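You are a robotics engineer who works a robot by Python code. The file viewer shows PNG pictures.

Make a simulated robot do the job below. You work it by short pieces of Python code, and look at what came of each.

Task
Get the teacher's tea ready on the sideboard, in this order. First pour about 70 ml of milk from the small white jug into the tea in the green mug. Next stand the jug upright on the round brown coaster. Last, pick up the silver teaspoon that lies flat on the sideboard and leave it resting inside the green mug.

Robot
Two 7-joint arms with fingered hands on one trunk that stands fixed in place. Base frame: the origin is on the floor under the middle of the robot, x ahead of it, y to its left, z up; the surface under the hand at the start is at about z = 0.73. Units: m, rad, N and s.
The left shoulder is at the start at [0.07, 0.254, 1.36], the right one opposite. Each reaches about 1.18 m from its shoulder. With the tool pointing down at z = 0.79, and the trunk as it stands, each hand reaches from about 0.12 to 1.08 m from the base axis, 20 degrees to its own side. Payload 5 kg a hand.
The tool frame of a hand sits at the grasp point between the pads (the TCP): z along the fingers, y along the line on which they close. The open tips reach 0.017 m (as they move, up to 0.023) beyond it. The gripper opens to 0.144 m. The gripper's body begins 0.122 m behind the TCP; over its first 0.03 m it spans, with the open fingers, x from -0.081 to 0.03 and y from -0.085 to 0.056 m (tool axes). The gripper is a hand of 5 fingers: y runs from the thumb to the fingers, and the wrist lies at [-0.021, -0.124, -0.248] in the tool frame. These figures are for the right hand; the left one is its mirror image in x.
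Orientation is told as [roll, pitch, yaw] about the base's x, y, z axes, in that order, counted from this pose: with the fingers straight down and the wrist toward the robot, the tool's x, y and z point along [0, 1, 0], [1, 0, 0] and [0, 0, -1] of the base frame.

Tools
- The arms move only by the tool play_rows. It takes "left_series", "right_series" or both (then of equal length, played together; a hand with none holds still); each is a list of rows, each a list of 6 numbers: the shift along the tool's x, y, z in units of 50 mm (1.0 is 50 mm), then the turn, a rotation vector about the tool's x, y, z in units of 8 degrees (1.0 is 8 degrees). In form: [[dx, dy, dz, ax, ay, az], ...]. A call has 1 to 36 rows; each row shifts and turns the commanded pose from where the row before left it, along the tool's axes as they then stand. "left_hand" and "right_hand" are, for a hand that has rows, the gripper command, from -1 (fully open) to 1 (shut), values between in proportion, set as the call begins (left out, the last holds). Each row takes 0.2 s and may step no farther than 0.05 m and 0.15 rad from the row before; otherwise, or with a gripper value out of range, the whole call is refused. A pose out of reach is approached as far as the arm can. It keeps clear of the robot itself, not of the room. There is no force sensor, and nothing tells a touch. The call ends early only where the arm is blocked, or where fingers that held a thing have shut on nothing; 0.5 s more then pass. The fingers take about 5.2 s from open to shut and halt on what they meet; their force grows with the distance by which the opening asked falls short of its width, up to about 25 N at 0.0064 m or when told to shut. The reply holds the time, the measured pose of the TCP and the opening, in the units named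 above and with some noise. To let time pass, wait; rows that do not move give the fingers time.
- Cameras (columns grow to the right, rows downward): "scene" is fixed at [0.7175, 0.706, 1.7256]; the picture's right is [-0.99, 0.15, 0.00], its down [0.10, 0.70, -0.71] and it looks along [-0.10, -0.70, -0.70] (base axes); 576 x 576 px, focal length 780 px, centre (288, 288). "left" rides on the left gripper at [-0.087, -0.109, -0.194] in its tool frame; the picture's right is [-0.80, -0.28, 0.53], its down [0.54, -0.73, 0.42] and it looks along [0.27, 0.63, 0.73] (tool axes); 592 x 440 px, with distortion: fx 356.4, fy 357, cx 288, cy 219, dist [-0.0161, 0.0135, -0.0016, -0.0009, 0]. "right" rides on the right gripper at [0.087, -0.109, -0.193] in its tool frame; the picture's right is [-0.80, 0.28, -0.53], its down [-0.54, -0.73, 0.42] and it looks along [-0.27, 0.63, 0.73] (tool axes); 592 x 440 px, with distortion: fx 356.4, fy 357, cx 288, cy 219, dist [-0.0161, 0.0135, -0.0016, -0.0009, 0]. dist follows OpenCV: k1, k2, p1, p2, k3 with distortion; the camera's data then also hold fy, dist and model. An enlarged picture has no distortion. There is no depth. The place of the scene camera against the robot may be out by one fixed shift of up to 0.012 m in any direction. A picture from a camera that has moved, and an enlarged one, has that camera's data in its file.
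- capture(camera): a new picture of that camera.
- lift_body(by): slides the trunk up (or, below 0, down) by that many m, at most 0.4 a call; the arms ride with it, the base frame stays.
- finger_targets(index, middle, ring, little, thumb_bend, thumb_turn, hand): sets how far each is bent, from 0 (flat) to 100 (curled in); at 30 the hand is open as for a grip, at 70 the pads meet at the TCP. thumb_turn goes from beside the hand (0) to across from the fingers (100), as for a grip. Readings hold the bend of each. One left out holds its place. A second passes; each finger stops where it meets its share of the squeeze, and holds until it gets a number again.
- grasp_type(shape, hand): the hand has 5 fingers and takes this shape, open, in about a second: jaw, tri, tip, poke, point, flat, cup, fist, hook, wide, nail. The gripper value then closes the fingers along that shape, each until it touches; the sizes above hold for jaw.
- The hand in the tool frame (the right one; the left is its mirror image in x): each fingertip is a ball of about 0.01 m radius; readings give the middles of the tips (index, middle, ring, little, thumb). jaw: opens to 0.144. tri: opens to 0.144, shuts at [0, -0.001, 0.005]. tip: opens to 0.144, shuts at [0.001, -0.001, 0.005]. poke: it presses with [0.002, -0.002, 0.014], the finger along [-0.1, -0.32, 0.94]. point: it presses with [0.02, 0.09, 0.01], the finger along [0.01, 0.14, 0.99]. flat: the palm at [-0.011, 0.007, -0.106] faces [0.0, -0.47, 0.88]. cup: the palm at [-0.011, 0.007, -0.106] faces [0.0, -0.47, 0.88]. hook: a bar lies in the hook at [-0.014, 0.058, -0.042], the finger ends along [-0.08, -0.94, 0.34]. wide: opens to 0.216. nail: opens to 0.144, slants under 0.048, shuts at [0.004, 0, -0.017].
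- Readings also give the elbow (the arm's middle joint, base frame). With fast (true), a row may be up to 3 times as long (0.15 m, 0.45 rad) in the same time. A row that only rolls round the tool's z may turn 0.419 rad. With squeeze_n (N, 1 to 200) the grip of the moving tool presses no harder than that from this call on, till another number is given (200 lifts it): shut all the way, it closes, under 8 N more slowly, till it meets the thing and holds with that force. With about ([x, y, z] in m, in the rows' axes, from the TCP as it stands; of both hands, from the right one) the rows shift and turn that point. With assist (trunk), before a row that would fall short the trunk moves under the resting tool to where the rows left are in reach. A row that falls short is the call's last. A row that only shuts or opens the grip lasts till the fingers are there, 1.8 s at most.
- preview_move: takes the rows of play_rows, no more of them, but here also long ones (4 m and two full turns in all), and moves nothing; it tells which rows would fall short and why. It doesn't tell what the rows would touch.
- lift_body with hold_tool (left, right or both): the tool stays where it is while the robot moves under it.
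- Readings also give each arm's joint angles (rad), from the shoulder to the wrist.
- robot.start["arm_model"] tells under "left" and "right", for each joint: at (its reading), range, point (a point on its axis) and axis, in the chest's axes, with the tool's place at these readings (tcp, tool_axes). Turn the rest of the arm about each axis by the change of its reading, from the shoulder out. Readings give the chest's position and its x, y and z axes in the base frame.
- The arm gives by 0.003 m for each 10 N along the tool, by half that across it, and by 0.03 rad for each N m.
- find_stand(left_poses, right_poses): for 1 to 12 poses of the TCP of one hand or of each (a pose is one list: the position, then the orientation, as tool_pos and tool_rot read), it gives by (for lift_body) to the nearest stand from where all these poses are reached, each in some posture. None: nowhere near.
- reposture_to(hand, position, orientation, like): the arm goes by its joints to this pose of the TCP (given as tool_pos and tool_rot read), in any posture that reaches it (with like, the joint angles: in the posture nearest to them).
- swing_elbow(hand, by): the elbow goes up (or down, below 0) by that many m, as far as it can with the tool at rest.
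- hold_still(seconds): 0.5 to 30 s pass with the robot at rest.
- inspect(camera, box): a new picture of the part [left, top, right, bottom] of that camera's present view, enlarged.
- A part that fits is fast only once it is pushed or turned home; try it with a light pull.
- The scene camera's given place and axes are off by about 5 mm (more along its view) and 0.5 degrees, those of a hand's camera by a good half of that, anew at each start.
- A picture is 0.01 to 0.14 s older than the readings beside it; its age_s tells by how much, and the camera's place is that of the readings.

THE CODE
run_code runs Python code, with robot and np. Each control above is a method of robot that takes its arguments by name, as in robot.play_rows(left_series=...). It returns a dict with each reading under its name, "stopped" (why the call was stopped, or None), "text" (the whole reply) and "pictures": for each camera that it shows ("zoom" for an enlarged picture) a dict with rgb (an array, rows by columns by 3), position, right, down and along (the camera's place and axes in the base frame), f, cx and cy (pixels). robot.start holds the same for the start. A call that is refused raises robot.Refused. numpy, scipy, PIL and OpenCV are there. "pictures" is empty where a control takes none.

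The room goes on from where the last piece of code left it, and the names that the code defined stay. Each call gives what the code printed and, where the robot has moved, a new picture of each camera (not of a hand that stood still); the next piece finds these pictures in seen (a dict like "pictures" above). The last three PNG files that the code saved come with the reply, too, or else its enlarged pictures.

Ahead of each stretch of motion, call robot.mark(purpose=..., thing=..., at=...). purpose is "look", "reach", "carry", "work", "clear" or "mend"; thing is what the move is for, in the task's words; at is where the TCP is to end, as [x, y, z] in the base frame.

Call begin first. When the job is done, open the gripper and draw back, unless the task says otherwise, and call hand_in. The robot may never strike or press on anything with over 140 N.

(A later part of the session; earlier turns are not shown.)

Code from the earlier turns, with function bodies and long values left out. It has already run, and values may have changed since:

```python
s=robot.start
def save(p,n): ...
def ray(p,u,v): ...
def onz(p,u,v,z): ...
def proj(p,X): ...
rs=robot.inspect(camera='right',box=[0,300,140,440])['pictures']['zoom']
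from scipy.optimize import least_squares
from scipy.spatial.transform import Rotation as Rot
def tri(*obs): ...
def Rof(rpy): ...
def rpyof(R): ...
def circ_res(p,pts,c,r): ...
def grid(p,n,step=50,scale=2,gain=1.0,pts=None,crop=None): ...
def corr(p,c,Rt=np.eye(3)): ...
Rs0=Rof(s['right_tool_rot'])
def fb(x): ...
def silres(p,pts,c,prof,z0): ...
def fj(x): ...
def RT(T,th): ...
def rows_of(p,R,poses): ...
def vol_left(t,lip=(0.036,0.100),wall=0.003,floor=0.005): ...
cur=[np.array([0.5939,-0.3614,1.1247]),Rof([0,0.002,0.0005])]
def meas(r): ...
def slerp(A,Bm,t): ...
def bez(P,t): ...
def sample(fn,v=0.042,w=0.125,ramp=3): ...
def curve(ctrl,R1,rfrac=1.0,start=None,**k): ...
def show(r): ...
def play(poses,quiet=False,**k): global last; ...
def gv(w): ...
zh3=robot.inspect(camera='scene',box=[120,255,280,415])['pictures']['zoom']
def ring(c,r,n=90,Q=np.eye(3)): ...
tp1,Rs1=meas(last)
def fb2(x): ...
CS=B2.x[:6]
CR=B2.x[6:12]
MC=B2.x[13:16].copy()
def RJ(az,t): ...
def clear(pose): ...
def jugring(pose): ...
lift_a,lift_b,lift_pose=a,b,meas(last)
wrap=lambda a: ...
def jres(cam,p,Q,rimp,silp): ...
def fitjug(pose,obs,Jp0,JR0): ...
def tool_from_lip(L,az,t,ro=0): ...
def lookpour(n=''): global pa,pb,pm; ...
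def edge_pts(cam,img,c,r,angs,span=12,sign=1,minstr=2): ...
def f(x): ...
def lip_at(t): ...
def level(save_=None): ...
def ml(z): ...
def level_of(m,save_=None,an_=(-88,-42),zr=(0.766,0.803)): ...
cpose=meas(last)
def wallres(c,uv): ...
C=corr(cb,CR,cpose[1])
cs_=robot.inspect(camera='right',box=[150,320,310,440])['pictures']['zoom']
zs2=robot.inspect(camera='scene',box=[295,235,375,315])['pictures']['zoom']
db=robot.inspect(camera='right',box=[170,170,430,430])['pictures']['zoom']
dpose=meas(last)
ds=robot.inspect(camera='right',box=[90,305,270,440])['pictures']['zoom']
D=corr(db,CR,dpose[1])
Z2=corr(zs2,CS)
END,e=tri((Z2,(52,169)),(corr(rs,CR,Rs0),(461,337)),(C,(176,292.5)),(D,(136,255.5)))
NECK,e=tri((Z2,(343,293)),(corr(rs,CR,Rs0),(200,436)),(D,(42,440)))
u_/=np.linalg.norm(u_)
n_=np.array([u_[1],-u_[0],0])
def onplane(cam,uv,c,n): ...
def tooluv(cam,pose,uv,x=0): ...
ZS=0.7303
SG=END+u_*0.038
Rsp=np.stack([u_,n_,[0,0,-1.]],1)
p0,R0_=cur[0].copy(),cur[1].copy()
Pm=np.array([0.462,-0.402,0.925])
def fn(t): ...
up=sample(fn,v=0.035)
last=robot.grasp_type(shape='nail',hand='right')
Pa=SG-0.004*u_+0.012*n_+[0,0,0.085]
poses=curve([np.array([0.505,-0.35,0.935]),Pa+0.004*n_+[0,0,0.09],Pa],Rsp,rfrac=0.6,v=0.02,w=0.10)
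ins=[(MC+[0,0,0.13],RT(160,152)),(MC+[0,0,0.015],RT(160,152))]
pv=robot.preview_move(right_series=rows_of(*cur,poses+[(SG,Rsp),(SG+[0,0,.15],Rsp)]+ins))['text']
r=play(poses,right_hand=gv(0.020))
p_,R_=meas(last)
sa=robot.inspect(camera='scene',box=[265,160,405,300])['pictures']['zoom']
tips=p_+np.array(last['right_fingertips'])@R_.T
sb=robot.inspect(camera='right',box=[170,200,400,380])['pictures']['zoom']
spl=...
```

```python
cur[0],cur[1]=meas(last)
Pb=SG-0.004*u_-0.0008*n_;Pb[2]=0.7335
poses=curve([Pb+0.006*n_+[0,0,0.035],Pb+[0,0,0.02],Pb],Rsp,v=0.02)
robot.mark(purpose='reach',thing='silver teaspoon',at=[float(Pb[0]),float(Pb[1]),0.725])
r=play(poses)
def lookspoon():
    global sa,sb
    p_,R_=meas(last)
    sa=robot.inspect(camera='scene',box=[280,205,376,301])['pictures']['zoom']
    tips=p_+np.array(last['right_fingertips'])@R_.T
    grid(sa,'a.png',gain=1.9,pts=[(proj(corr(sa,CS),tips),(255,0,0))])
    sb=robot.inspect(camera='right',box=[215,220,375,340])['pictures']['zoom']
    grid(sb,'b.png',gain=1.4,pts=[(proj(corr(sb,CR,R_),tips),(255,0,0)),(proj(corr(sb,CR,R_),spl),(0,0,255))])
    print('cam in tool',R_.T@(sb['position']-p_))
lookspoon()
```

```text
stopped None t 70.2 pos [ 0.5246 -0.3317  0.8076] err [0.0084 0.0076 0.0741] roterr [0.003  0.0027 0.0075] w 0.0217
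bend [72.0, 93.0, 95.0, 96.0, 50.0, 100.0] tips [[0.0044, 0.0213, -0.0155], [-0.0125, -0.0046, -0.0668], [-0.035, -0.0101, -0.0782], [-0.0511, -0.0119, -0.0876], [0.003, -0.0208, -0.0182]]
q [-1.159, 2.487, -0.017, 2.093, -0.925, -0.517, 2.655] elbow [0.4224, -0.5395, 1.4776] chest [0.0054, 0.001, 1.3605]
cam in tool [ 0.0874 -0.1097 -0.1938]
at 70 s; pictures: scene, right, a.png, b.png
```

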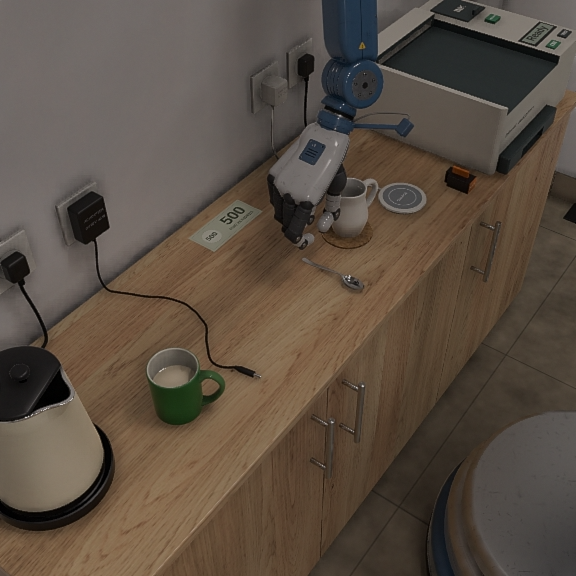

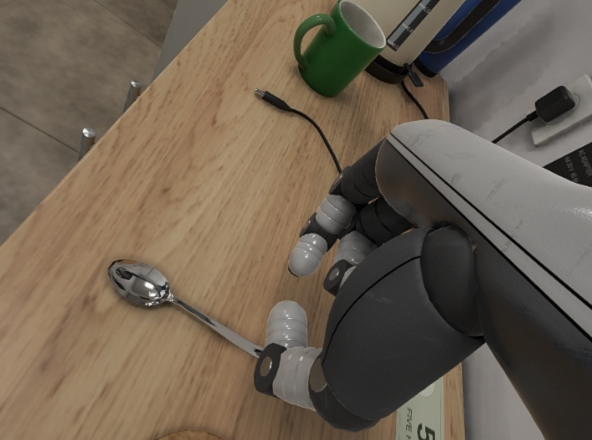

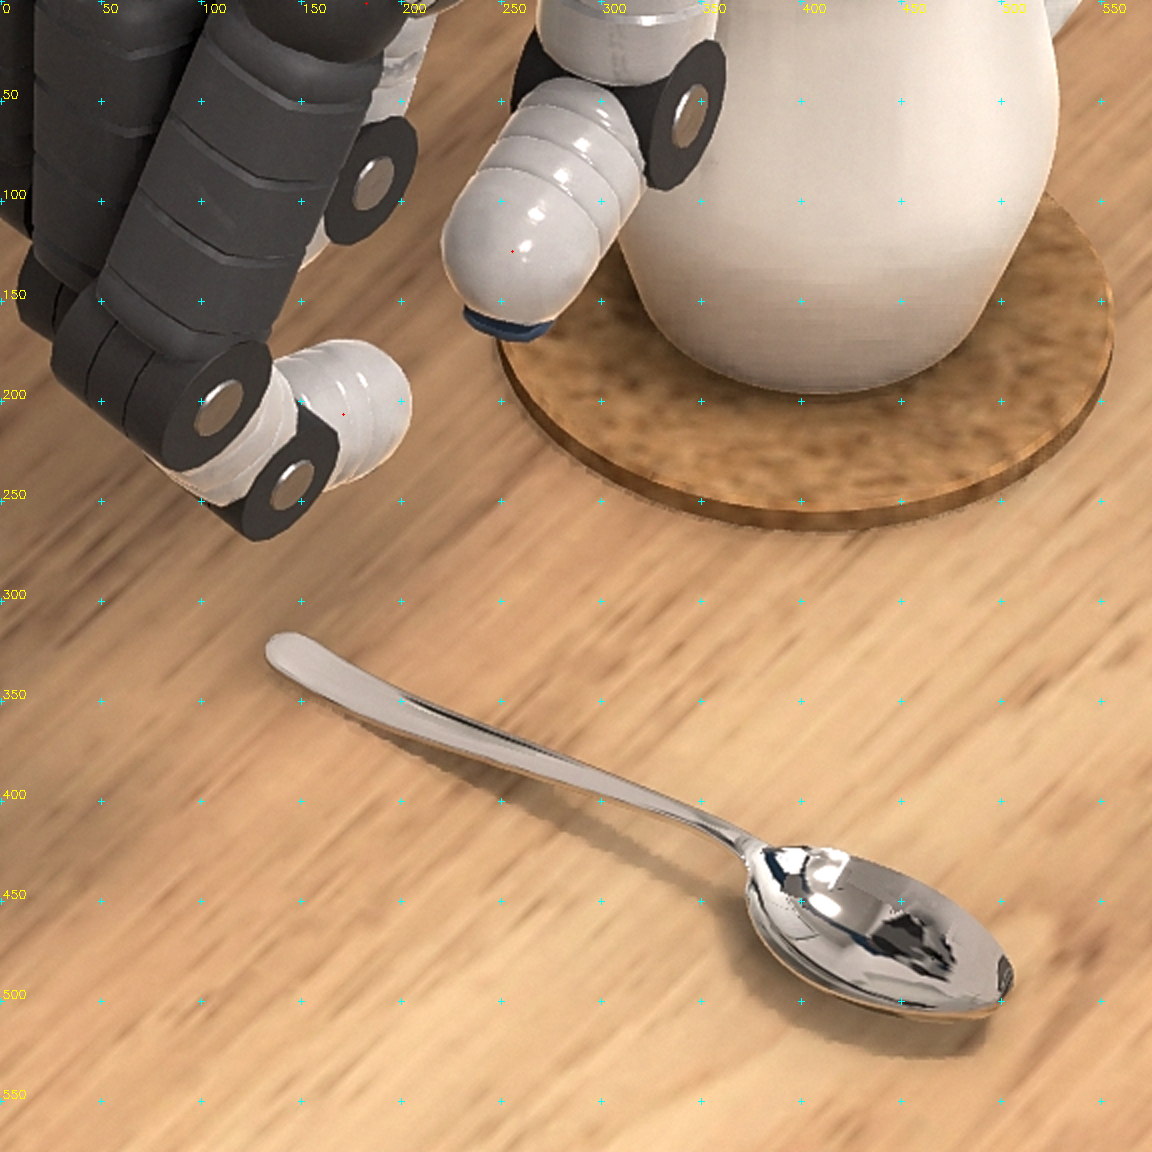

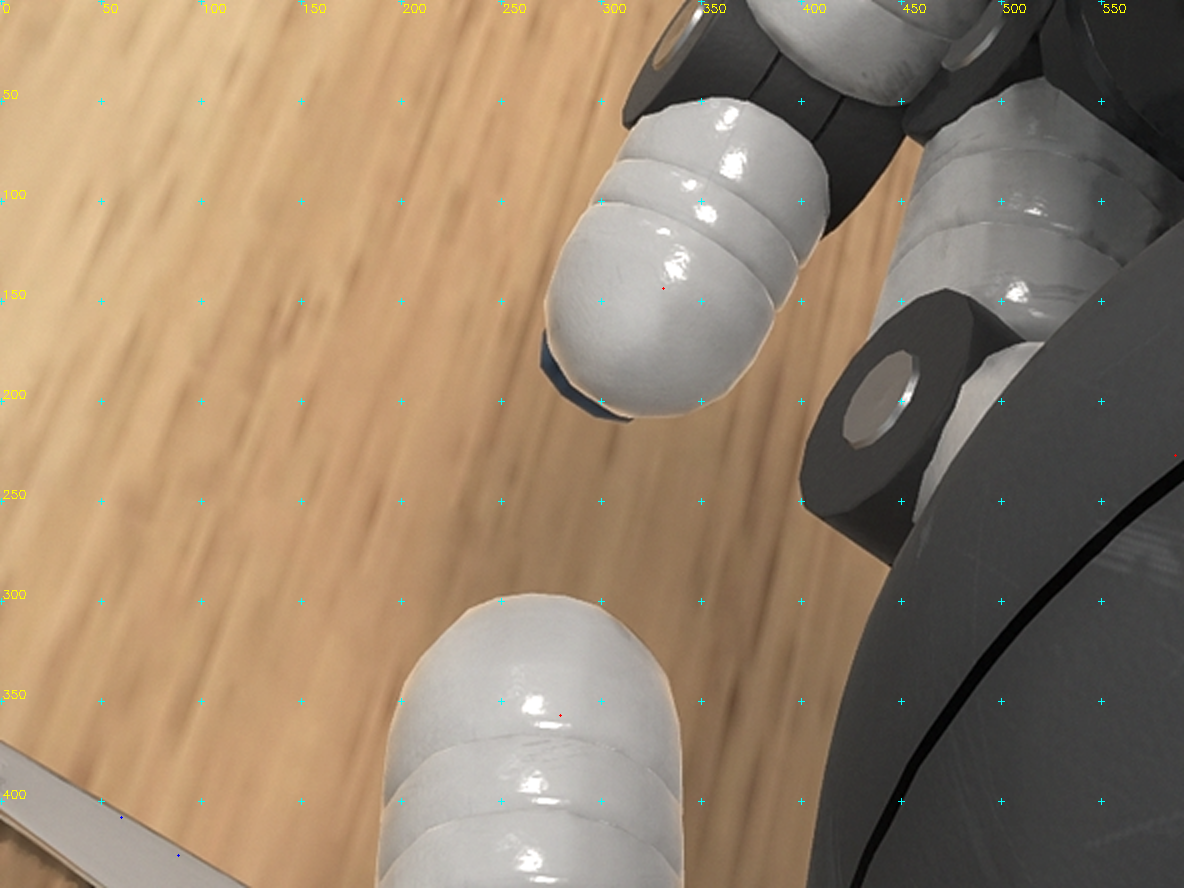

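```python
print(last['text'])
AM=s['arm_model']['right'];q0=np.array(AM['at']);LO,HI=np.array(AM['range']).T
def fk(q,cz=1.36):
    T=np.eye(4);pts=[]
    for i in range(7):
        a=np.array(AM['axis'][i]);p=np.array(AM['point'][i]);pts.append(T[:3,:3]@p+T[:3,3])
        Q=Rot.from_rotvec(a/np.linalg.norm(a)*(q[i]-q0[i])).as_matrix();M_=np.eye(4);M_[:3,:3]=Q;M_[:3,3]=p-Q@p;T=T@M_
    Cq=Rot.from_rotvec([0,0.004,0]).as_matrix();c=np.array([0.0057,0.0005,cz])
    return c+Cq@(T[:3,:3]@np.array(AM['tcp'])+T[:3,3]),Cq@T[:3,:3]@np.array(AM['tool_axes']).T,c+np.array(pts)@Cq.T
qn=np.array(last['right_joint angles']);print(fk(qn)[0],fk(qn)[2][3])
def swivel(q,cz=1.36):
    P=fk(q,cz)[2];a=P[5]-P[1];a/=np.linalg.norm(a);d=np.array([0,0,-1.]);d-=a*(d@a);d/=np.linalg.norm(d);e=P[3]-P[1]
    return np.degrees(np.arctan2(e@np.cross(d,a),e@d))
def ik(p,R,qi,sw,cz=1.36):
    def f(q):
        a,Bq,_=fk(q,cz);return np.r_[(a-p)*10,Rot.from_matrix(Bq@R.T).as_rotvec(),wrap(swivel(q,cz)-sw)/57]
    o=least_squares(f,qi);return o.x,o.cost
print('sw',swivel(qn))
pn,Rn=meas(last)
for nm,p,cz in(('now',pn,1.36),('low trunk -0.1',pn,1.26),('low trunk -0.2',pn,1.16),('grasp',np.r_[Pb[:2],0.724],1.36)):
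    print(nm);q=qn.copy()
    for sw in range(170,59,-15):
        q,c=ik(p,Rsp,q,sw,cz);print(sw,q.round(2),round(c,5),fk(q,cz)[2][3].round(2),bool(((q>LO)&(q<HI)).all()))
cur[0],cur[1]=meas(last)
print(robot.preview_move(right_series=rows_of(*cur,[(np.r_[Pb[:2],0.724],Rsp)]))['text'])
```

```text
clock: 70.2
left_tool_pos: [0.633, 0.6183, 1.0293]
left_tool_rot: [-0.003, 0.001, 0.0]
left_grip_width: 0.1434
left_shape: jaw
left_bend: [30.0, 30.0, 30.0, 30.0, 30.0, 97.0]
left_fingertips: [[-0.009, 0.0809, 0.0053], [0.0157, 0.082, 0.0062], [0.0392, 0.0825, -0.0002], [0.061, 0.0801, -0.0261], [-0.0002, -0.0835, 0.0036]]
left_joint angles: [0.127, 0.778, 0.405, 1.885, 0.859, -1.555, -0.049]
left_elbow: [0.1441, 0.5891, 1.0458]
right_tool_pos: [0.5246, -0.3317, 0.8076]
right_tool_rot: [0.004, 0.0, 0.738]
right_grip_width: 0.0217
right_shape: nail
right_bend: [72.0, 93.0, 95.0, 96.0, 50.0, 100.0]
right_fingertips: [[0.0044, 0.0213, -0.0155], [-0.0125, -0.0046, -0.0668], [-0.035, -0.0101, -0.0782], [-0.0511, -0.0119, -0.0876], [0.003, -0.0208, -0.0182]]
right_joint angles: [-1.159, 2.487, -0.017, 2.093, -0.925, -0.517, 2.655]
right_elbow: [0.4224, -0.5395, 1.4776]
right hand out of reach, approached as far as the arm can: row 2 (row 2: joint 1 at its end (1 is at the shoulder); short by 0.008 m and 0.0 rad)
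right joints allow a turn about the tool's z of: [0.0, -0.175]
trunk travel left (down, up): [-0.458, 0.482]
chest position: [0.0054, 0.001, 1.3605]
chest axes: [[1.0, -0.0001, -0.0042], [0.0001, 1.0, -0.0006], [0.0042, 0.0006, 1.0]]
[ 0.5211 -0.3314  0.8093] [ 0.4243 -0.5395  1.4763]
sw 163.53348433146078
now
170 [-1.17  2.59 -0.07  2.09 -0.96 -0.6   2.77] 0.0 [ 0.45 -0.5   1.48] False
155 [-1.17  2.37  0.07  2.09 -0.8  -0.41  2.46] 0.0 [ 0.39 -0.58  1.46] False
140 [-1.23  2.15  0.26  2.09 -0.37 -0.28  1.88] 0.0 [ 0.33 -0.64  1.42] False
125 [-1.42  1.96  0.58  2.09  0.36 -0.28  1.  ] 0.0 [ 0.27 -0.68  1.36] False
110 [-1.98  1.82  1.26  2.09  0.8  -0.41  0.41] 0.0 [ 0.2  -0.7   1.29] False
95 [-2.81  1.86  2.22  2.09  0.95 -0.59  0.1 ] 0.0 [ 0.14 -0.69  1.22] False
80 [-3.19  2.03  2.71  2.09  1.   -0.79 -0.11] 0.0 [ 0.09 -0.67  1.14] False
65 [-3.31  2.24  2.96  2.09  0.98 -0.98 -0.27] 0.0 [ 0.06 -0.62  1.06] False
low trunk -0.1
170 [-0.9   2.63 -0.18  2.22 -1.04 -0.53  2.9 ] 0.0 [ 0.41 -0.49  1.48] False
155 [-0.87  2.41 -0.07  2.22 -0.83 -0.34  2.56] 0.0 [ 0.36 -0.57  1.46] True
140 [-0.87  2.18  0.06  2.22 -0.15 -0.21  1.75] 0.0 [ 0.3  -0.64  1.41] True
125 [-0.95  1.96  0.26  2.22  0.71 -0.29  0.77] 0.0 [ 0.24 -0.68  1.34] True
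110 [-1.34  1.76  0.78  2.22  1.01 -0.47  0.35] 0.0 [ 0.19 -0.71  1.26] False
95 [-2.69  1.74  2.25  2.22  1.09 -0.69  0.13] 0.0 [ 0.14 -0.71  1.17] False
80 [-3.17  1.94  2.85  2.22  1.1  -0.9  -0.03] 0.0 [ 0.1  -0.69  1.08] False
65 [-3.27  2.16  3.06  2.22  1.07 -1.12 -0.16] 0.0 [ 0.07 -0.64  1.  ] False
low trunk -0.2
170 [-0.64  2.71 -0.27  2.31 -1.26 -0.46  3.19] 0.0 [ 0.35 -0.46  1.48] False
155 [-0.58  2.48 -0.18  2.31 -1.08 -0.23  2.91] 0.0 [ 0.3  -0.55  1.45] True
140 [-0.54  2.25 -0.08  2.31  0.35 -0.11  1.37] 0.0 [ 0.25 -0.62  1.39] True
125 [-0.53  2.02  0.03  2.31  1.18 -0.3   0.45] 0.0 [ 0.2  -0.68  1.32] True
110 [-0.63  1.79  0.25  2.31  1.28 -0.53  0.25] 0.0 [ 0.16 -0.71  1.23] True
95 [-2.17  1.64  1.91  2.31  1.28 -0.77  0.13] 0.0 [ 0.13 -0.72  1.13] False
80 [-3.1   1.84  2.95  2.31  1.26 -1.    0.04] 0.0 [ 0.11 -0.7   1.03] False
65 [-3.16  2.07  3.13  2.31  1.21 -1.24 -0.05] 0.0 [ 0.1  -0.67  0.94] False
grasp
170 [-1.38  2.55  0.02  1.95 -0.96 -0.62  2.71] 0.0 [ 0.46 -0.52  1.4 ] False
155 [-1.41  2.34  0.2   1.95 -0.86 -0.45  2.44] 0.0 [ 0.4  -0.59  1.38] False
140 [-1.52  2.14  0.44  1.95 -0.55 -0.3   1.97] 0.0 [ 0.34 -0.64  1.34] False
125 [-1.79  1.97  0.84  1.95  0.13 -0.25  1.13] 0.0 [ 0.27 -0.67  1.29] False
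110 [-2.34  1.89  1.52  1.95  0.69 -0.34  0.4 ] 0.0 [ 0.2  -0.69  1.23] False
95 [-2.92  1.95  2.23  1.95  0.9  -0.5   0.02] 0.0 [ 0.13 -0.68  1.17] False
80 [-3.22  2.11  2.66  1.95  0.97 -0.68 -0.22] 0.0 [ 0.08 -0.65  1.1 ] False
65 [-3.34  2.31  2.91  1.95  0.96 -0.87 -0.4 ] 0.0 [ 0.04 -0.59  1.04] False
right hand would fall short: row 1 (row 1: joint 1 at its end (1 is at the shoulder); short by 0.084 m and 0.0 rad; another posture of the arm reaches the last pose; with assist the robot looks for a place from which the rows are in reach)
right fingertips at the last pose, as now bent (base frame): [[0.529, -0.321, 0.74], [0.521, -0.351, 0.791], [0.532, -0.371, 0.802], [0.541, -0.384, 0.812], [0.499, -0.35, 0.742]]
at 70 s; pictures: scene
```

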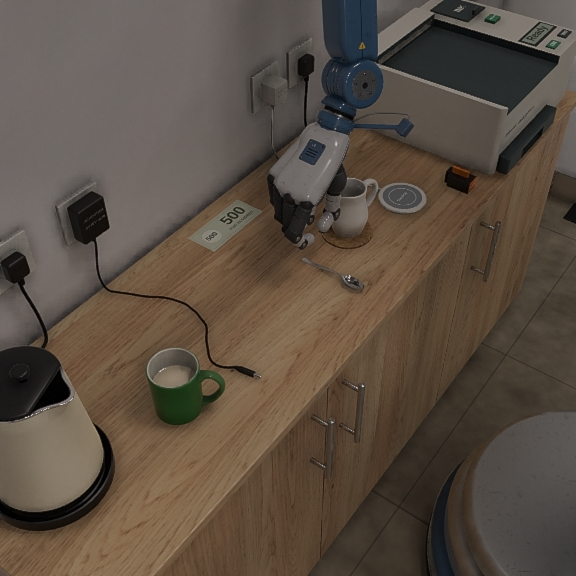

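```python
Lp=s['pictures']['left']
for z in (0.6,0.7,0.8): print(z,[onz(Lp,*uv,z).round(2) for uv in [(241,175),(432,188),(355,65)]])
def best(p,R,cz,qi,sws=range(100,181,10)):
    out=[];q=qi.copy()
    for sw in sws:
        q,c=ik(p,R,q,sw,cz)
        for flip in (0,1):
            qq=q.copy()
            if flip: qq[4]+=np.pi;qq[5]*=-1;qq[6]+=np.pi
            qq=(qq+np.pi)%(2*np.pi)-np.pi
            if c<1e-5: out.append((round(min((qq-LO).min(),(HI-qq).min()),2),sw,flip,qq.round(2)))
    return sorted(out,key=lambda t:-t[0])[:2]
qi=np.array([-0.7,2.1,0.1,2.2,0.3,-0.3,1.2])
for cz in (1.16,1.08,1.0):
    print('trunk',cz,'grasp',best(np.r_[Pb[:2],0.724],Rsp,cz,qi))
    for T in (132,160,190):
        print(' ',T,best(MC+[0,0,0.015],RT(T,152),cz,qi))
# normal-branch postures at the present pose, and the joint-space way there
qa=np.array([0.3,1.2,-0.9,2.09,0.95,-0.6,0.1])
for sw in (80,95,105,115):
    qb,c=ik(pn+[0,0,0.08],Rsp,qa,sw);qs,_=ik(pn+[0,0,0.08],Rsp,qn,150)
    tr=np.array([fk(qs+(qb-qs)*k)[0] for k in np.linspace(0,1,7)]);print(sw,qb.round(2),tr.round(2).tolist())
```

```text
0.6 [array([1.29, 0.84, 0.6 ]), array([0.91, 0.46, 0.6 ]), array([1.37, 0.42, 0.6 ])]
0.7 [array([1.17, 0.79, 0.7 ]), array([0.85, 0.47, 0.7 ]), array([1.23, 0.44, 0.7 ])]
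0.8 [array([1.04, 0.74, 0.8 ]), array([0.79, 0.49, 0.8 ]), array([1.1 , 0.46, 0.8 ])]
trunk 1.16 grasp [(np.float64(0.26), 120, 0, array([-0.87,  1.87,  0.25,  2.25,  0.92, -0.35,  0.52])), (np.float64(0.26), 120, 1, array([-0.87,  1.87,  0.25,  2.25, -2.22,  0.35, -2.62]))]
  132 [(np.float64(-0.33), 120, 0, array([-1.39,  2.9 ,  0.94,  1.9 ,  0.39, -1.48,  0.93])), (np.float64(-0.33), 120, 1, array([-1.39,  2.9 ,  0.94,  1.9 , -2.75,  1.48, -2.21]))]
  160 [(np.float64(-0.19), 130, 0, array([-1.24,  2.75,  0.72,  2.04, -0.  , -1.03,  0.99])), (np.float64(-0.2), 120, 0, array([-1.36,  2.65,  0.87,  2.04,  0.01, -1.03,  0.81]))]
  190 [(np.float64(-0.06), 130, 0, array([-1.21,  2.55,  0.65,  1.96, -0.79, -0.46,  1.33])), (np.float64(-0.06), 130, 1, array([-1.21,  2.55,  0.65,  1.96,  2.35,  0.46, -1.81]))]
trunk 1.08 grasp [(np.float64(0.19), 110, 0, array([-0.54,  1.77,  0.15,  2.32,  1.28, -0.53,  0.22])), (np.float64(0.19), 120, 0, array([-0.49,  1.93,  0.02,  2.32,  1.24, -0.37,  0.33]))]
  132 [(np.float64(-0.25), 110, 0, array([-1.4 ,  2.79,  1.15,  1.96,  0.42, -1.54,  0.72])), (np.float64(-0.25), 110, 1, array([-1.4 ,  2.79,  1.15,  1.96, -2.72,  1.54, -2.42]))]
  160 [(np.float64(-0.07), 120, 0, array([-1.22,  2.62,  0.91,  2.1 ,  0.16, -0.99,  0.74])), (np.float64(-0.12), 120, 1, array([-1.22,  2.62,  0.91,  2.1 , -2.98,  0.99, -2.4 ]))]
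  190 [(np.float64(0.03), 130, 0, array([-1.06,  2.53,  0.65,  2.02, -0.7 , -0.39,  1.33])), (np.float64(0.03), 130, 1, array([-1.06,  2.53,  0.65,  2.02,  2.44,  0.39, -1.81]))]
trunk 1.0 grasp [(np.float64(0.16), 100, 0, array([-0.2 ,  1.7 ,  0.06,  2.35,  1.5 , -0.74,  0.1 ])), (np.float64(0.16), 110, 0, array([-0.19,  1.85, -0.03,  2.35,  1.54, -0.57,  0.12]))]
  132 [(np.float64(-0.2), 110, 0, array([-1.3 ,  2.77,  1.22,  1.98,  0.54, -1.54,  0.65])), (np.float64(-0.2), 110, 1, array([-1.3 ,  2.77,  1.22,  1.98, -2.6 ,  1.54, -2.5 ]))]
  160 [(np.float64(-0.02), 120, 0, array([-1.09,  2.59,  0.96,  2.13,  0.33, -0.94,  0.65])), (np.float64(-0.02), 120, 1, array([-1.09,  2.59,  0.96,  2.13, -2.81,  0.94, -2.49]))]
  190 [(np.float64(0.12), 120, 0, array([-1.03,  2.41,  0.83,  2.04, -0.15, -0.23,  0.78])), (np.float64(0.05), 130, 0, array([-0.9 ,  2.52,  0.65,  2.04, -0.62, -0.29,  1.35]))]
80 [-0.04  1.19 -0.32  2.2   1.08 -0.88 -0.04] [[0.52, -0.33, 0.89], [0.57, -0.4, 0.92], [0.59, -0.47, 0.94], [0.58, -0.51, 0.93], [0.55, -0.49, 0.91], [0.54, -0.43, 0.88], [0.52, -0.33, 0.89]]
95 [ 0.41  1.38 -0.89  2.2   1.06 -0.67  0.12] [[0.52, -0.33, 0.89], [0.56, -0.43, 0.93], [0.56, -0.5, 0.94], [0.55, -0.53, 0.93], [0.53, -0.51, 0.91], [0.53, -0.44, 0.89], [0.52, -0.33, 0.89]]
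105 [ 1.27  1.41 -1.82  2.2   1.01 -0.53  0.27] [[0.52, -0.33, 0.89], [0.55, -0.48, 0.94], [0.53, -0.57, 0.96], [0.5, -0.58, 0.93], [0.5, -0.52, 0.89], [0.51, -0.43, 0.88], [0.52, -0.33, 0.89]]
115 [ 1.88  1.32 -2.52  2.2   0.89 -0.4   0.48] [[0.52, -0.33, 0.89], [0.53, -0.51, 0.95], [0.49, -0.59, 0.95], [0.47, -0.56, 0.9], [0.49, -0.46, 0.87], [0.51, -0.36, 0.87], [0.52, -0.33, 0.89]]
at 70 s; pictures: none, as the robot has not moved
```

```python
hand_pts=np.array([[0,0,0],[0.03,0.06,-0.02],[-0.075,0.06,-0.05],[-0.082,0.055,-0.12],[-0.082,-0.07,-0.18],[0,-0.075,-0.07],[0.1,-0.12,-0.2],[0.11,0,-0.01],[-0.035,0,0]])
def audit(q,cz):
    p,R,P=fk(q,cz);X=p+hand_pts@R.T
    arm=np.array([P[3]+(P[5]-P[3])*k for k in np.linspace(0,1,6)])
    wall=min(((X[:,1]-X[:,0]+1.22)/2**.5).min(),((arm[:,1]-arm[:,0]+1.22)/2**.5).min()-0.06)
    ket=(np.linalg.norm(X[:,:2]-[0.9745,0.034],axis=1)-0.09).min()
    return np.r_[p,R[:,0],wall,ket,X[:,2].min(),P[3]].round(2)
for cz in (1.16,1.28):
  ps=np.r_[Pb[:2]+[0.005,0.03],cz-1.16+0.80+ (0.08 if cz==1.16 else 0)]
  qs,c=ik(ps,Rsp,np.array([-0.8,2.3,0,2.2,-0.6,-0.3,2.3]),150,cz);print('start',cz,qs.round(2),c)
  for T,th in ((150,120),(160,150)):
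    for sw in (60,80):
        qb,c=ik(np.array([0.76,-0.09,0.98]),RT(T,th),np.array([0.6,0.8,-0.8,1.9,0.5,-1.0,0.2]),sw,cz);print(T,th,sw,qb.round(2),round(c,6))
        for k in np.linspace(0,1,7): print('   ',audit(qs+(qb-qs)*k,cz))
```

```text
start 1.16 [-0.39  2.49 -0.15  2.37 -1.24 -0.09  3.16] 3.2650411934912136e-22
150 120 60 [ 1.13  0.6  -0.92  1.99  0.84 -1.44 -0.1 ] 0.0
    [ 0.52 -0.31  0.88 -0.67  0.74 -0.    0.19  0.42  0.88  0.24 -0.54  1.49]
    [ 0.63 -0.37  0.98 -0.5   0.86 -0.14  0.09  0.38  0.98  0.14 -0.65  1.41]
    [ 0.7  -0.46  1.05 -0.16  0.97 -0.2  -0.01  0.4   1.03  0.09 -0.71  1.28]
    [ 0.75 -0.52  1.03  0.12  0.98 -0.18 -0.07  0.41  1.01  0.11 -0.72  1.14]
    [ 0.79 -0.46  0.96  0.12  0.96 -0.24 -0.07  0.34  0.94  0.2  -0.69  1.03]
    [ 0.8  -0.29  0.94 -0.26  0.89 -0.37  0.03  0.21  0.91  0.32 -0.61  0.98]
    [ 0.76 -0.09  0.98 -0.75  0.43 -0.5   0.14  0.09  0.93  0.44 -0.49  1.01]
150 120 80 [ 1.45  0.72 -1.32  1.99  0.97 -1.2   0.09] 0.0
    [ 0.52 -0.31  0.88 -0.67  0.74 -0.    0.19  0.42  0.88  0.24 -0.54  1.49]
    [ 0.62 -0.39  0.98 -0.46  0.88 -0.11  0.08  0.41  0.97  0.12 -0.64  1.42]
    [ 0.68 -0.48  1.02 -0.17  0.98 -0.13 -0.02  0.43  1.02  0.07 -0.7   1.3 ]
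    [ 0.73 -0.51  1.    0.04  1.   -0.09 -0.06  0.41  0.99  0.1  -0.72  1.17]
    [ 0.78 -0.42  0.95 -0.01  0.99 -0.14 -0.05  0.31  0.95  0.19 -0.7   1.08]
    [ 0.8  -0.26  0.95 -0.35  0.89 -0.3   0.05  0.19  0.92  0.33 -0.64  1.06]
    [ 0.76 -0.09  0.98 -0.75  0.43 -0.5   0.11  0.09  0.93  0.44 -0.54  1.12]
160 150 60 [ 0.94  0.65 -0.95  2.2   0.36 -1.26 -0.34] 0.0
    [ 0.52 -0.31  0.88 -0.67  0.74 -0.    0.19  0.42  0.88  0.24 -0.54  1.49]
    [ 0.61 -0.35  0.95 -0.59  0.78 -0.2   0.12  0.39  0.94  0.15 -0.64  1.41]
    [ 0.67 -0.41  1.   -0.33  0.87 -0.38  0.06  0.4   0.97  0.1  -0.71  1.29]
    [ 0.71 -0.45  1.   -0.08  0.88 -0.47  0.02  0.38  0.96  0.1  -0.72  1.15]
    [ 0.75 -0.4   0.97 -0.03  0.81 -0.58  0.03  0.33  0.91  0.17 -0.69  1.03]
    [ 0.77 -0.27  0.95 -0.24  0.63 -0.74  0.1   0.21  0.88  0.28 -0.62  0.96]
    [ 0.76 -0.09  0.98 -0.47  0.17 -0.87  0.16  0.12  0.89  0.4  -0.51  0.95]
160 150 80 [ 1.3   0.77 -1.36  2.2   0.38 -1.15 -0.02] 0.0
    [ 0.52 -0.31  0.88 -0.67  0.74 -0.    0.19  0.42  0.88  0.24 -0.54  1.49]
    [ 0.6  -0.37  0.96 -0.55  0.82 -0.17  0.11  0.41  0.95  0.13 -0.64  1.42]
    [ 0.65 -0.43  1.   -0.32  0.9  -0.29  0.04  0.43  0.97  0.08 -0.7   1.3 ]
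    [ 0.7  -0.45  0.99 -0.12  0.92 -0.36  0.02  0.39  0.95  0.09 -0.72  1.17]
    [ 0.75 -0.38  0.96 -0.12  0.87 -0.47  0.04  0.31  0.91  0.18 -0.7   1.07]
    [ 0.77 -0.25  0.96 -0.3   0.67 -0.68  0.12  0.19  0.89  0.3  -0.65  1.04]
    [ 0.76 -0.09  0.98 -0.47  0.17 -0.87  0.11  0.12  0.89  0.42 -0.55  1.07]
start 1.28 [-0.61  2.42 -0.1   2.34 -0.63 -0.2   2.45] 2.1029406570968777e-20
150 120 60 [ 0.94  0.62 -0.96  1.98  0.68 -1.29 -0.11] 0.0
    [ 0.52 -0.31  0.92 -0.67  0.74 -0.    0.19  0.42  0.92  0.3  -0.56  1.55]
    [ 0.62 -0.42  0.99 -0.43  0.87 -0.23  0.06  0.42  0.97  0.18 -0.66  1.49]
    [ 0.66 -0.51  1.   -0.15  0.93 -0.33 -0.02  0.46  0.98  0.11 -0.71  1.38]
    [ 0.69 -0.53  0.97 -0.01  0.94 -0.35 -0.05  0.45  0.94  0.11 -0.72  1.24]
    [ 0.73 -0.45  0.92 -0.1   0.92 -0.37 -0.03  0.37  0.89  0.17 -0.69  1.13]
    [ 0.76 -0.29  0.92 -0.41  0.81 -0.41  0.07  0.23  0.89  0.28 -0.61  1.06]
    [ 0.76 -0.09  0.98 -0.75  0.43 -0.5   0.16  0.09  0.93  0.4  -0.5   1.06]
150 120 80 [ 1.27  0.73 -1.38  1.98  0.77 -1.09  0.13] 0.0
    [ 0.52 -0.31  0.92 -0.67  0.74 -0.    0.19  0.42  0.92  0.3  -0.56  1.55]
    [ 0.61 -0.44  0.99 -0.41  0.89 -0.19  0.05  0.44  0.97  0.17 -0.65  1.5 ]
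    [ 0.64 -0.52  0.99 -0.15  0.96 -0.24 -0.02  0.48  0.98  0.1  -0.71  1.4 ]
    [ 0.67 -0.52  0.95 -0.05  0.97 -0.23 -0.04  0.45  0.94  0.1  -0.72  1.27]
    [ 0.72 -0.42  0.92 -0.17  0.96 -0.24 -0.01  0.35  0.9   0.18 -0.7   1.17]
    [ 0.76 -0.25  0.93 -0.46  0.82 -0.33  0.09  0.2   0.9   0.3  -0.63  1.13]
    [ 0.76 -0.09  0.98 -0.75  0.43 -0.5   0.12  0.09  0.93  0.43 -0.54  1.18]
160 150 60 [ 0.76  0.66 -1.02  2.14  0.15 -1.09 -0.3 ] 0.0
    [ 0.52 -0.31  0.92 -0.67  0.74 -0.    0.19  0.42  0.92  0.3  -0.56  1.55]
    [ 0.6  -0.4   0.97 -0.54  0.8  -0.26  0.09  0.43  0.95  0.19 -0.66  1.49]
    [ 0.63 -0.47  0.98 -0.35  0.82 -0.45  0.04  0.45  0.93  0.12 -0.71  1.38]
    [ 0.66 -0.48  0.95 -0.23  0.79 -0.56  0.02  0.44  0.9   0.1  -0.72  1.25]
    [ 0.7  -0.41  0.92 -0.26  0.71 -0.66  0.05  0.36  0.86  0.15 -0.69  1.13]
    [ 0.74 -0.27  0.93 -0.39  0.53 -0.76  0.12  0.23  0.85  0.24 -0.62  1.04]
    [ 0.76 -0.09  0.98 -0.47  0.17 -0.87  0.19  0.12  0.89  0.35 -0.52  1.01]
160 150 80 [ 1.13  0.76 -1.45  2.14  0.12 -1.05  0.06] 0.0
    [ 0.52 -0.31  0.92 -0.67  0.74 -0.    0.19  0.42  0.92  0.3  -0.56  1.55]
    [ 0.59 -0.42  0.97 -0.5   0.84 -0.24  0.08  0.45  0.95  0.18 -0.65  1.5 ]
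    [ 0.62 -0.49  0.97 -0.31  0.87 -0.38  0.03  0.48  0.94  0.1  -0.71  1.4 ]
    [ 0.65 -0.48  0.94 -0.22  0.86 -0.46  0.02  0.46  0.9   0.1  -0.72  1.27]
    [ 0.7  -0.39  0.92 -0.27  0.79 -0.55  0.06  0.36  0.86  0.16 -0.7   1.16]
    [ 0.74 -0.25  0.93 -0.41  0.58 -0.7   0.14  0.22  0.86  0.28 -0.64  1.11]
    [ 0.76 -0.09  0.98 -0.47  0.17 -0.87  0.13  0.12  0.89  0.4  -0.55  1.13]
at 70 s; pictures: none, as the robot has not moved
```

```python
qi=np.array([-0.9,2.2,0.6,2.1,0.0,-0.3,0.8])
for cz in (1.06,1.0,0.94):
    print('trunk',cz)
    for T in (190,205,220,235):
        print(' ',T,best(MC+[0,0,0.015],RT(T,150),cz,qi,range(100,151,5))[0],'| above',best(MC+[0,0,0.13],RT(T,150),cz,qi,range(100,151,5))[0])
```

```text
trunk 1.06
  190 (np.float64(0.09), 125, 0, array([-1.06,  2.48,  0.74,  2.02, -0.5 , -0.28,  1.13])) | above (np.float64(0.15), 115, 0, array([-1.  ,  2.37,  0.95,  2.03,  0.7 , -0.19, -0.01]))
  205 (np.float64(0.07), 125, 0, array([-1.08,  2.45,  0.73,  1.89,  0.97,  0.24, -0.49])) | above (np.float64(0.17), 120, 0, array([-0.94,  2.39,  0.82,  1.9 ,  0.24,  0.23,  0.36]))
  220 (np.float64(0.06), 130, 0, array([-1.07,  2.51,  0.66,  1.72,  0.55,  0.59, -0.16])) | above (np.float64(0.15), 120, 0, array([-1.  ,  2.42,  0.84,  1.73,  0.19,  0.59,  0.29]))
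  235 (np.float64(0.0), 130, 0, array([-1.15,  2.56,  0.7 ,  1.51,  0.34,  0.92, -0.07])) | above (np.float64(0.08), 120, 0, array([-1.08,  2.48,  0.88,  1.52,  0.14,  0.95,  0.22]))
trunk 1.0
  190 (np.float64(0.13), 120, 0, array([-1.02,  2.42,  0.84,  2.03, -0.02, -0.2 ,  0.69])) | above (np.float64(0.19), 115, 0, array([-0.9 ,  2.37,  0.96,  2.01,  1.18, -0.19, -0.41]))
  205 (np.float64(0.12), 120, 0, array([-1.03,  2.39,  0.82,  1.9 ,  0.44,  0.2 ,  0.09])) | above (np.float64(0.21), 115, 0, array([-0.92,  2.36,  0.93,  1.88, -0.21,  0.29,  0.85]))
  220 (np.float64(0.11), 125, 0, array([-1.02,  2.46,  0.74,  1.73,  0.37,  0.58,  0.07])) | above (np.float64(0.18), 115, 0, array([-0.97,  2.39,  0.94,  1.71,  0.02,  0.64,  0.5 ]))
  235 (np.float64(0.05), 125, 0, array([-1.1 ,  2.51,  0.79,  1.53,  0.24,  0.93,  0.08])) | above (np.float64(0.1), 115, 0, array([-1.05,  2.45,  0.98,  1.5 ,  0.05,  0.99,  0.36]))
trunk 0.94
  190 (np.float64(0.16), 115, 0, array([-0.99,  2.37,  0.95,  2.03,  0.74, -0.19, -0.04])) | above (np.float64(0.22), 110, 0, array([-0.9 ,  2.35,  1.09,  1.97,  1.56, -0.3 , -0.76]))
  205 (np.float64(0.17), 120, 0, array([-0.93,  2.4 ,  0.82,  1.9 ,  0.22,  0.23,  0.38])) | above (np.float64(0.23), 110, 0, array([-0.91,  2.34,  1.05,  1.84, -0.46,  0.38,  1.15]))
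  220 (np.float64(0.15), 120, 0, array([-0.99,  2.42,  0.84,  1.73,  0.19,  0.6 ,  0.3 ])) | above (np.float64(0.18), 110, 0, array([-0.97,  2.37,  1.06,  1.67, -0.12,  0.7 ,  0.69]))
  235 (np.float64(0.08), 120, 0, array([-1.07,  2.48,  0.88,  1.52,  0.14,  0.96,  0.22])) | above (np.float64(0.11), 110, 0, array([-1.04,  2.44,  1.09,  1.46, -0.03,  1.04,  0.5 ]))
at 70 s; pictures: none, as the robot has not moved
```

```python
cz=1.20
q=np.array([-0.7,2.1,0.1,2.2,0.6,-0.3,0.8])
for sw in (130,122,115):
    for z in (0.808,0.724,0.85,0.96):
        qq,c=ik(np.r_[Pb[:2],z],Rsp,q,sw,cz);print(sw,z,qq.round(2),fk(qq,cz)[2][3].round(2))
for sw0 in (122,108):
    qs,c=ik(np.r_[Pb[:2],0.96],Rsp,q,sw0,cz)
    for pe,Re,sw in((np.array([0.55,-0.28,0.97]),RT(135,98),75),(np.array([0.75,-0.08,0.98]),RT(155,145),65)):
        qb,c=ik(pe,Re,np.array([0.4,1.0,-0.6,2.1,0.9,-1.0,0.0]),sw,cz);print(sw0,qs.round(2),'->',qb.round(2),round(c,6))
        for k in np.linspace(0,1,6): print('   ',audit(qs+(qb-qs)*k,cz))
```

```text
130 0.808 [-0.62  2.05  0.01  2.29  0.83 -0.22  0.76] [ 0.23 -0.67  1.35]
130 0.724 [-0.97  2.    0.2   2.2   0.4  -0.24  1.07] [ 0.26 -0.68  1.29]
130 0.85 [-0.47  2.09 -0.06  2.32  1.11 -0.22  0.53] [ 0.21 -0.66  1.39]
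130 0.96 [-0.16  2.2  -0.15  2.36  1.93 -0.28 -0.11] [ 0.15 -0.64  1.46]
122 0.808 [-0.64  1.93  0.08  2.29  1.05 -0.33  0.47] [ 0.2  -0.69  1.31]
122 0.724 [-1.06  1.89  0.36  2.2   0.73 -0.31  0.67] [ 0.22 -0.7   1.25]
122 0.85 [-0.46  1.96 -0.01  2.32  1.24 -0.34  0.35] [ 0.18 -0.69  1.34]
122 0.96 [-0.13  2.08 -0.11  2.36  1.78 -0.4   0.  ] [ 0.13 -0.67  1.42]
115 0.808 [-0.69  1.82  0.19  2.29  1.14 -0.43  0.33] [ 0.17 -0.71  1.27]
115 0.724 [-1.25  1.79  0.6   2.2   0.89 -0.39  0.45] [ 0.2  -0.71  1.21]
115 0.85 [-0.47  1.86  0.06  2.32  1.29 -0.45  0.26] [ 0.16 -0.7   1.3 ]
115 0.96 [-0.11  1.97 -0.08  2.36  1.7  -0.52  0.05] [ 0.12 -0.69  1.37]
122 [-0.13  2.08 -0.11  2.36  1.78 -0.4   0.  ] -> [ 0.79  1.27 -0.65  2.39  1.28 -1.23  0.19] 0.0
    [ 0.52 -0.34  0.96 -0.67  0.74  0.    0.17  0.44  0.96  0.13 -0.67  1.42]
    [ 0.51 -0.36  0.96 -0.64  0.77 -0.    0.16  0.46  0.96  0.1  -0.7   1.35]
    [ 0.51 -0.36  0.95 -0.64  0.77 -0.01  0.16  0.46  0.95  0.09 -0.72  1.28]
    [ 0.51 -0.34  0.95 -0.65  0.76 -0.02  0.17  0.45  0.95  0.1  -0.72  1.21]
    [ 0.53 -0.32  0.95 -0.67  0.74 -0.07  0.19  0.42  0.95  0.14 -0.71  1.15]
    [ 0.55 -0.28  0.97 -0.7   0.7  -0.14  0.17  0.37  0.96  0.2  -0.69  1.11]
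122 [-0.13  2.08 -0.11  2.36  1.78 -0.4   0.  ] -> [ 1.01  0.64 -1.09  2.18  0.33 -1.32 -0.15] 0.0
    [ 0.52 -0.34  0.96 -0.67  0.74  0.    0.17  0.44  0.96  0.13 -0.67  1.42]
    [ 0.54 -0.39  0.92 -0.68  0.73 -0.12  0.14  0.46  0.92  0.09 -0.71  1.29]
    [ 0.58 -0.38  0.88 -0.7   0.67 -0.24  0.13  0.43  0.86  0.12 -0.72  1.16]
    [ 0.64 -0.32  0.86 -0.72  0.56 -0.4   0.15  0.34  0.83  0.19 -0.68  1.06]
    [ 0.71 -0.21  0.89 -0.68  0.42 -0.6   0.16  0.21  0.83  0.3  -0.61  1.  ]
    [ 0.75 -0.08  0.98 -0.52  0.24 -0.82  0.15  0.12  0.9   0.41 -0.51  1.01]
108 [-0.09  1.86 -0.04  2.36  1.65 -0.63  0.07] -> [ 0.79  1.27 -0.65  2.39  1.28 -1.23  0.19] 0.0
    [ 0.52 -0.34  0.96 -0.67  0.74 -0.    0.17  0.44  0.96  0.12 -0.7   1.33]
    [ 0.51 -0.35  0.96 -0.64  0.76 -0.01  0.17  0.45  0.96  0.1  -0.72  1.28]
    [ 0.52 -0.35  0.95 -0.64  0.77 -0.02  0.17  0.45  0.95  0.1  -0.72  1.22]
    [ 0.52 -0.33  0.95 -0.65  0.76 -0.04  0.18  0.43  0.95  0.12 -0.72  1.17]
    [ 0.54 -0.31  0.96 -0.67  0.74 -0.08  0.19  0.41  0.96  0.15 -0.71  1.13]
    [ 0.55 -0.28  0.97 -0.7   0.7  -0.14  0.17  0.37  0.96  0.2  -0.69  1.11]
108 [-0.09  1.86 -0.04  2.36  1.65 -0.63  0.07] -> [ 1.01  0.64 -1.09  2.18  0.33 -1.32 -0.15] 0.0
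    [ 0.52 -0.34  0.96 -0.67  0.74 -0.    0.17  0.44  0.96  0.12 -0.7   1.33]
    [ 0.55 -0.37  0.92 -0.67  0.73 -0.12  0.14  0.44  0.92  0.1  -0.72  1.22]
    [ 0.59 -0.36  0.89 -0.69  0.68 -0.25  0.13  0.4   0.87  0.14 -0.71  1.11]
    [ 0.65 -0.29  0.87 -0.7   0.58 -0.41  0.15  0.31  0.84  0.21 -0.67  1.03]
    [ 0.71 -0.2   0.9  -0.66  0.43 -0.61  0.16  0.2   0.85  0.31 -0.6   0.99]
    [ 0.75 -0.08  0.98 -0.52  0.24 -0.82  0.15  0.12  0.9   0.41 -0.51  1.01]
at 70 s; pictures: none, as the robot has not moved
```

```python
robot.mark(purpose='reach',thing='silver teaspoon',at=[float(Pb[0]),float(Pb[1]),0.725])
last=robot.lift_body(by=-0.17,hold_tool='right');show(last);print(last['text'])
cur[0],cur[1]=meas(last)
print('swivel',swivel(np.array(last['right_joint angles'])))
print(robot.preview_move(right_series=rows_of(*cur,[(np.r_[Pb[:2],0.722],Rsp),(np.r_[Pb[:2],0.95],Rsp)]))['text'])
```

```text
stopped None t 73.2 pos [ 0.5255 -0.3303  0.8091] err [0.0009 0.0014 0.0015] roterr [-0.0015 -0.0013 -0.    ] w 0.0217
bend [72.0, 93.0, 95.0, 96.0, 50.0, 100.0] tips [[0.0044, 0.0213, -0.0155], [-0.0125, -0.0046, -0.0668], [-0.035, -0.0101, -0.0782], [-0.0511, -0.0119, -0.0876], [0.003, -0.0208, -0.0182]]
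q [-0.651, 2.45, -0.155, 2.299, -0.981, -0.255, 2.766] elbow [0.3135, -0.5561, 1.4543] chest [0.0054, 0.0005, 1.19]
clock: 73.2
left_tool_pos: [0.6336, 0.6191, 0.8591]
left_tool_rot: [-0.003, 0.001, 0.0]
left_grip_width: 0.1434
left_shape: jaw
left_bend: [30.0, 30.0, 30.0, 30.0, 30.0, 97.0]
left_fingertips: [[-0.009, 0.0809, 0.0053], [0.0157, 0.082, 0.0062], [0.0392, 0.0825, -0.0002], [0.061, 0.0801, -0.0261], [-0.0002, -0.0835, 0.0036]]
left_joint angles: [0.133, 0.778, 0.401, 1.883, 0.857, -1.557, -0.049]
left_elbow: [0.1452, 0.5909, 0.8734]
right_tool_pos: [0.5255, -0.3303, 0.8091]
right_tool_rot: [0.002, 0.0, 0.738]
right_grip_width: 0.0217
right_shape: nail
right_bend: [72.0, 93.0, 95.0, 96.0, 50.0, 100.0]
right_fingertips: [[0.0044, 0.0213, -0.0155], [-0.0125, -0.0046, -0.0668], [-0.035, -0.0101, -0.0782], [-0.0511, -0.0119, -0.0876], [0.003, -0.0208, -0.0182]]
right_joint angles: [-0.651, 2.45, -0.155, 2.299, -0.981, -0.255, 2.766]
right_elbow: [0.3135, -0.5561, 1.4543]
trunk travel left (down, up): [-0.288, 0.652]
chest position: [0.0054, 0.0005, 1.19]
chest axes: [[1.0, 0.0, -0.004], [0.0, 1.0, -0.0008], [0.004, 0.0008, 1.0]]
swivel 154.65124767177602
every row is in reach
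right fingertips at the last pose, as now bent (base frame): [[0.529, -0.323, 0.965], [0.521, -0.353, 1.015], [0.532, -0.373, 1.026], [0.541, -0.386, 1.036], [0.498, -0.352, 0.967]]
at 73 s; pictures: scene, left
```

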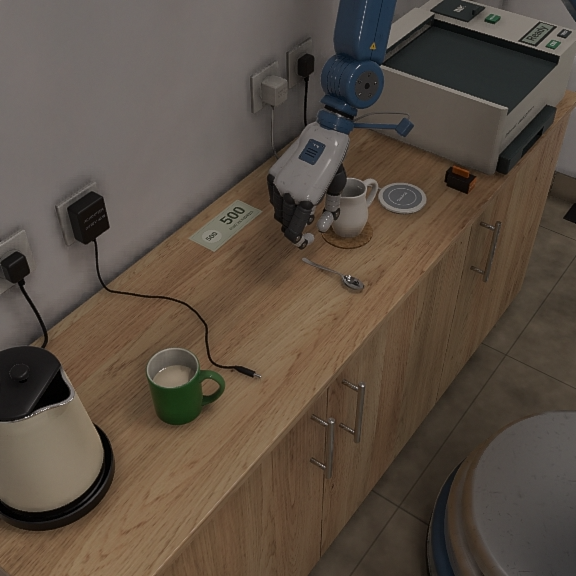

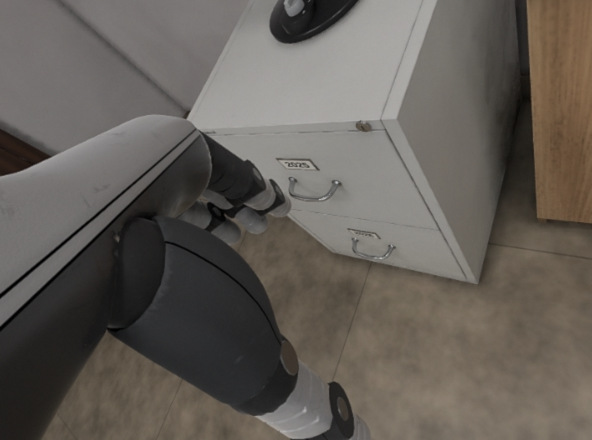

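```python
last=robot.swing_elbow(hand='right',by=-0.14);show(last)
print([l for l in last['text'].split('\n') if not l.startswith(('left','right_'))])
cur[0],cur[1]=meas(last)
print('swivel',swivel(np.array(last['right_joint angles'])))
poses=curve([Pb+0.006*n_+[0,0,0.035],Pb+[0,0,0.02],Pb],Rsp,v=0.02)
pv=robot.preview_move(right_series=rows_of(*cur,poses+[(np.r_[Pb[:2],0.72],Rsp)]))['text'];print(pv)
assert pv.startswith('every')
r=play(poses)
lookspoon()
```

```text
stopped None t 76.6 pos [ 0.5249 -0.3307  0.8091] err [-0.0006 -0.0004  0.    ] roterr [ 0.0001  0.0028 -0.    ] w 0.0217
bend [72.0, 93.0, 95.0, 96.0, 50.0, 100.0] tips [[0.0044, 0.0213, -0.0155], [-0.0125, -0.0046, -0.0668], [-0.035, -0.0101, -0.0782], [-0.0511, -0.0119, -0.0876], [0.003, -0.0208, -0.0182]]
q [-0.62, 2.014, 0.063, 2.297, 1.023, -0.272, 0.564] elbow [0.2165, -0.6774, 1.3344] chest [0.0042, 0.0016, 1.1893]
['clock: 76.6', 'right hand out of reach, approached as far as the arm can: row 1', 'trunk travel left (down, up): [-0.288, 0.652]', 'chest position: [0.0042, 0.0016, 1.1893]', 'chest axes: [[1.0, 0.0001, -0.0038], [-0.0001, 1.0, -0.0005], [0.0038, 0.0005, 1.0]]']
swivel 126.0582042061098
every row is in reach
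right fingertips at the last pose, as now bent (base frame): [[0.529, -0.322, 0.734], [0.521, -0.352, 0.785], [0.532, -0.372, 0.796], [0.541, -0.385, 0.806], [0.499, -0.351, 0.736]]
stopped None t 78.5 pos [ 0.5151 -0.3403  0.7324] err [-0.0011 -0.001  -0.0011] roterr [ 0.0056 -0.0017  0.0015] w 0.0217
bend [72.0, 93.0, 95.0, 96.0, 50.0, 100.0] tips [[0.0044, 0.0213, -0.0155], [-0.0125, -0.0046, -0.0668], [-0.035, -0.0101, -0.0782], [-0.0511, -0.0119, -0.0876], [0.003, -0.0208, -0.0182]]
q [-0.932, 1.876, 0.264, 2.238, 0.801, -0.312, 0.618] elbow [0.2103, -0.698, 1.2519] chest [0.004, 0.0014, 1.1893]
cam in tool [ 0.0874 -0.1102 -0.1944]
at 78 s; pictures: scene, right, a.png, b.png
```

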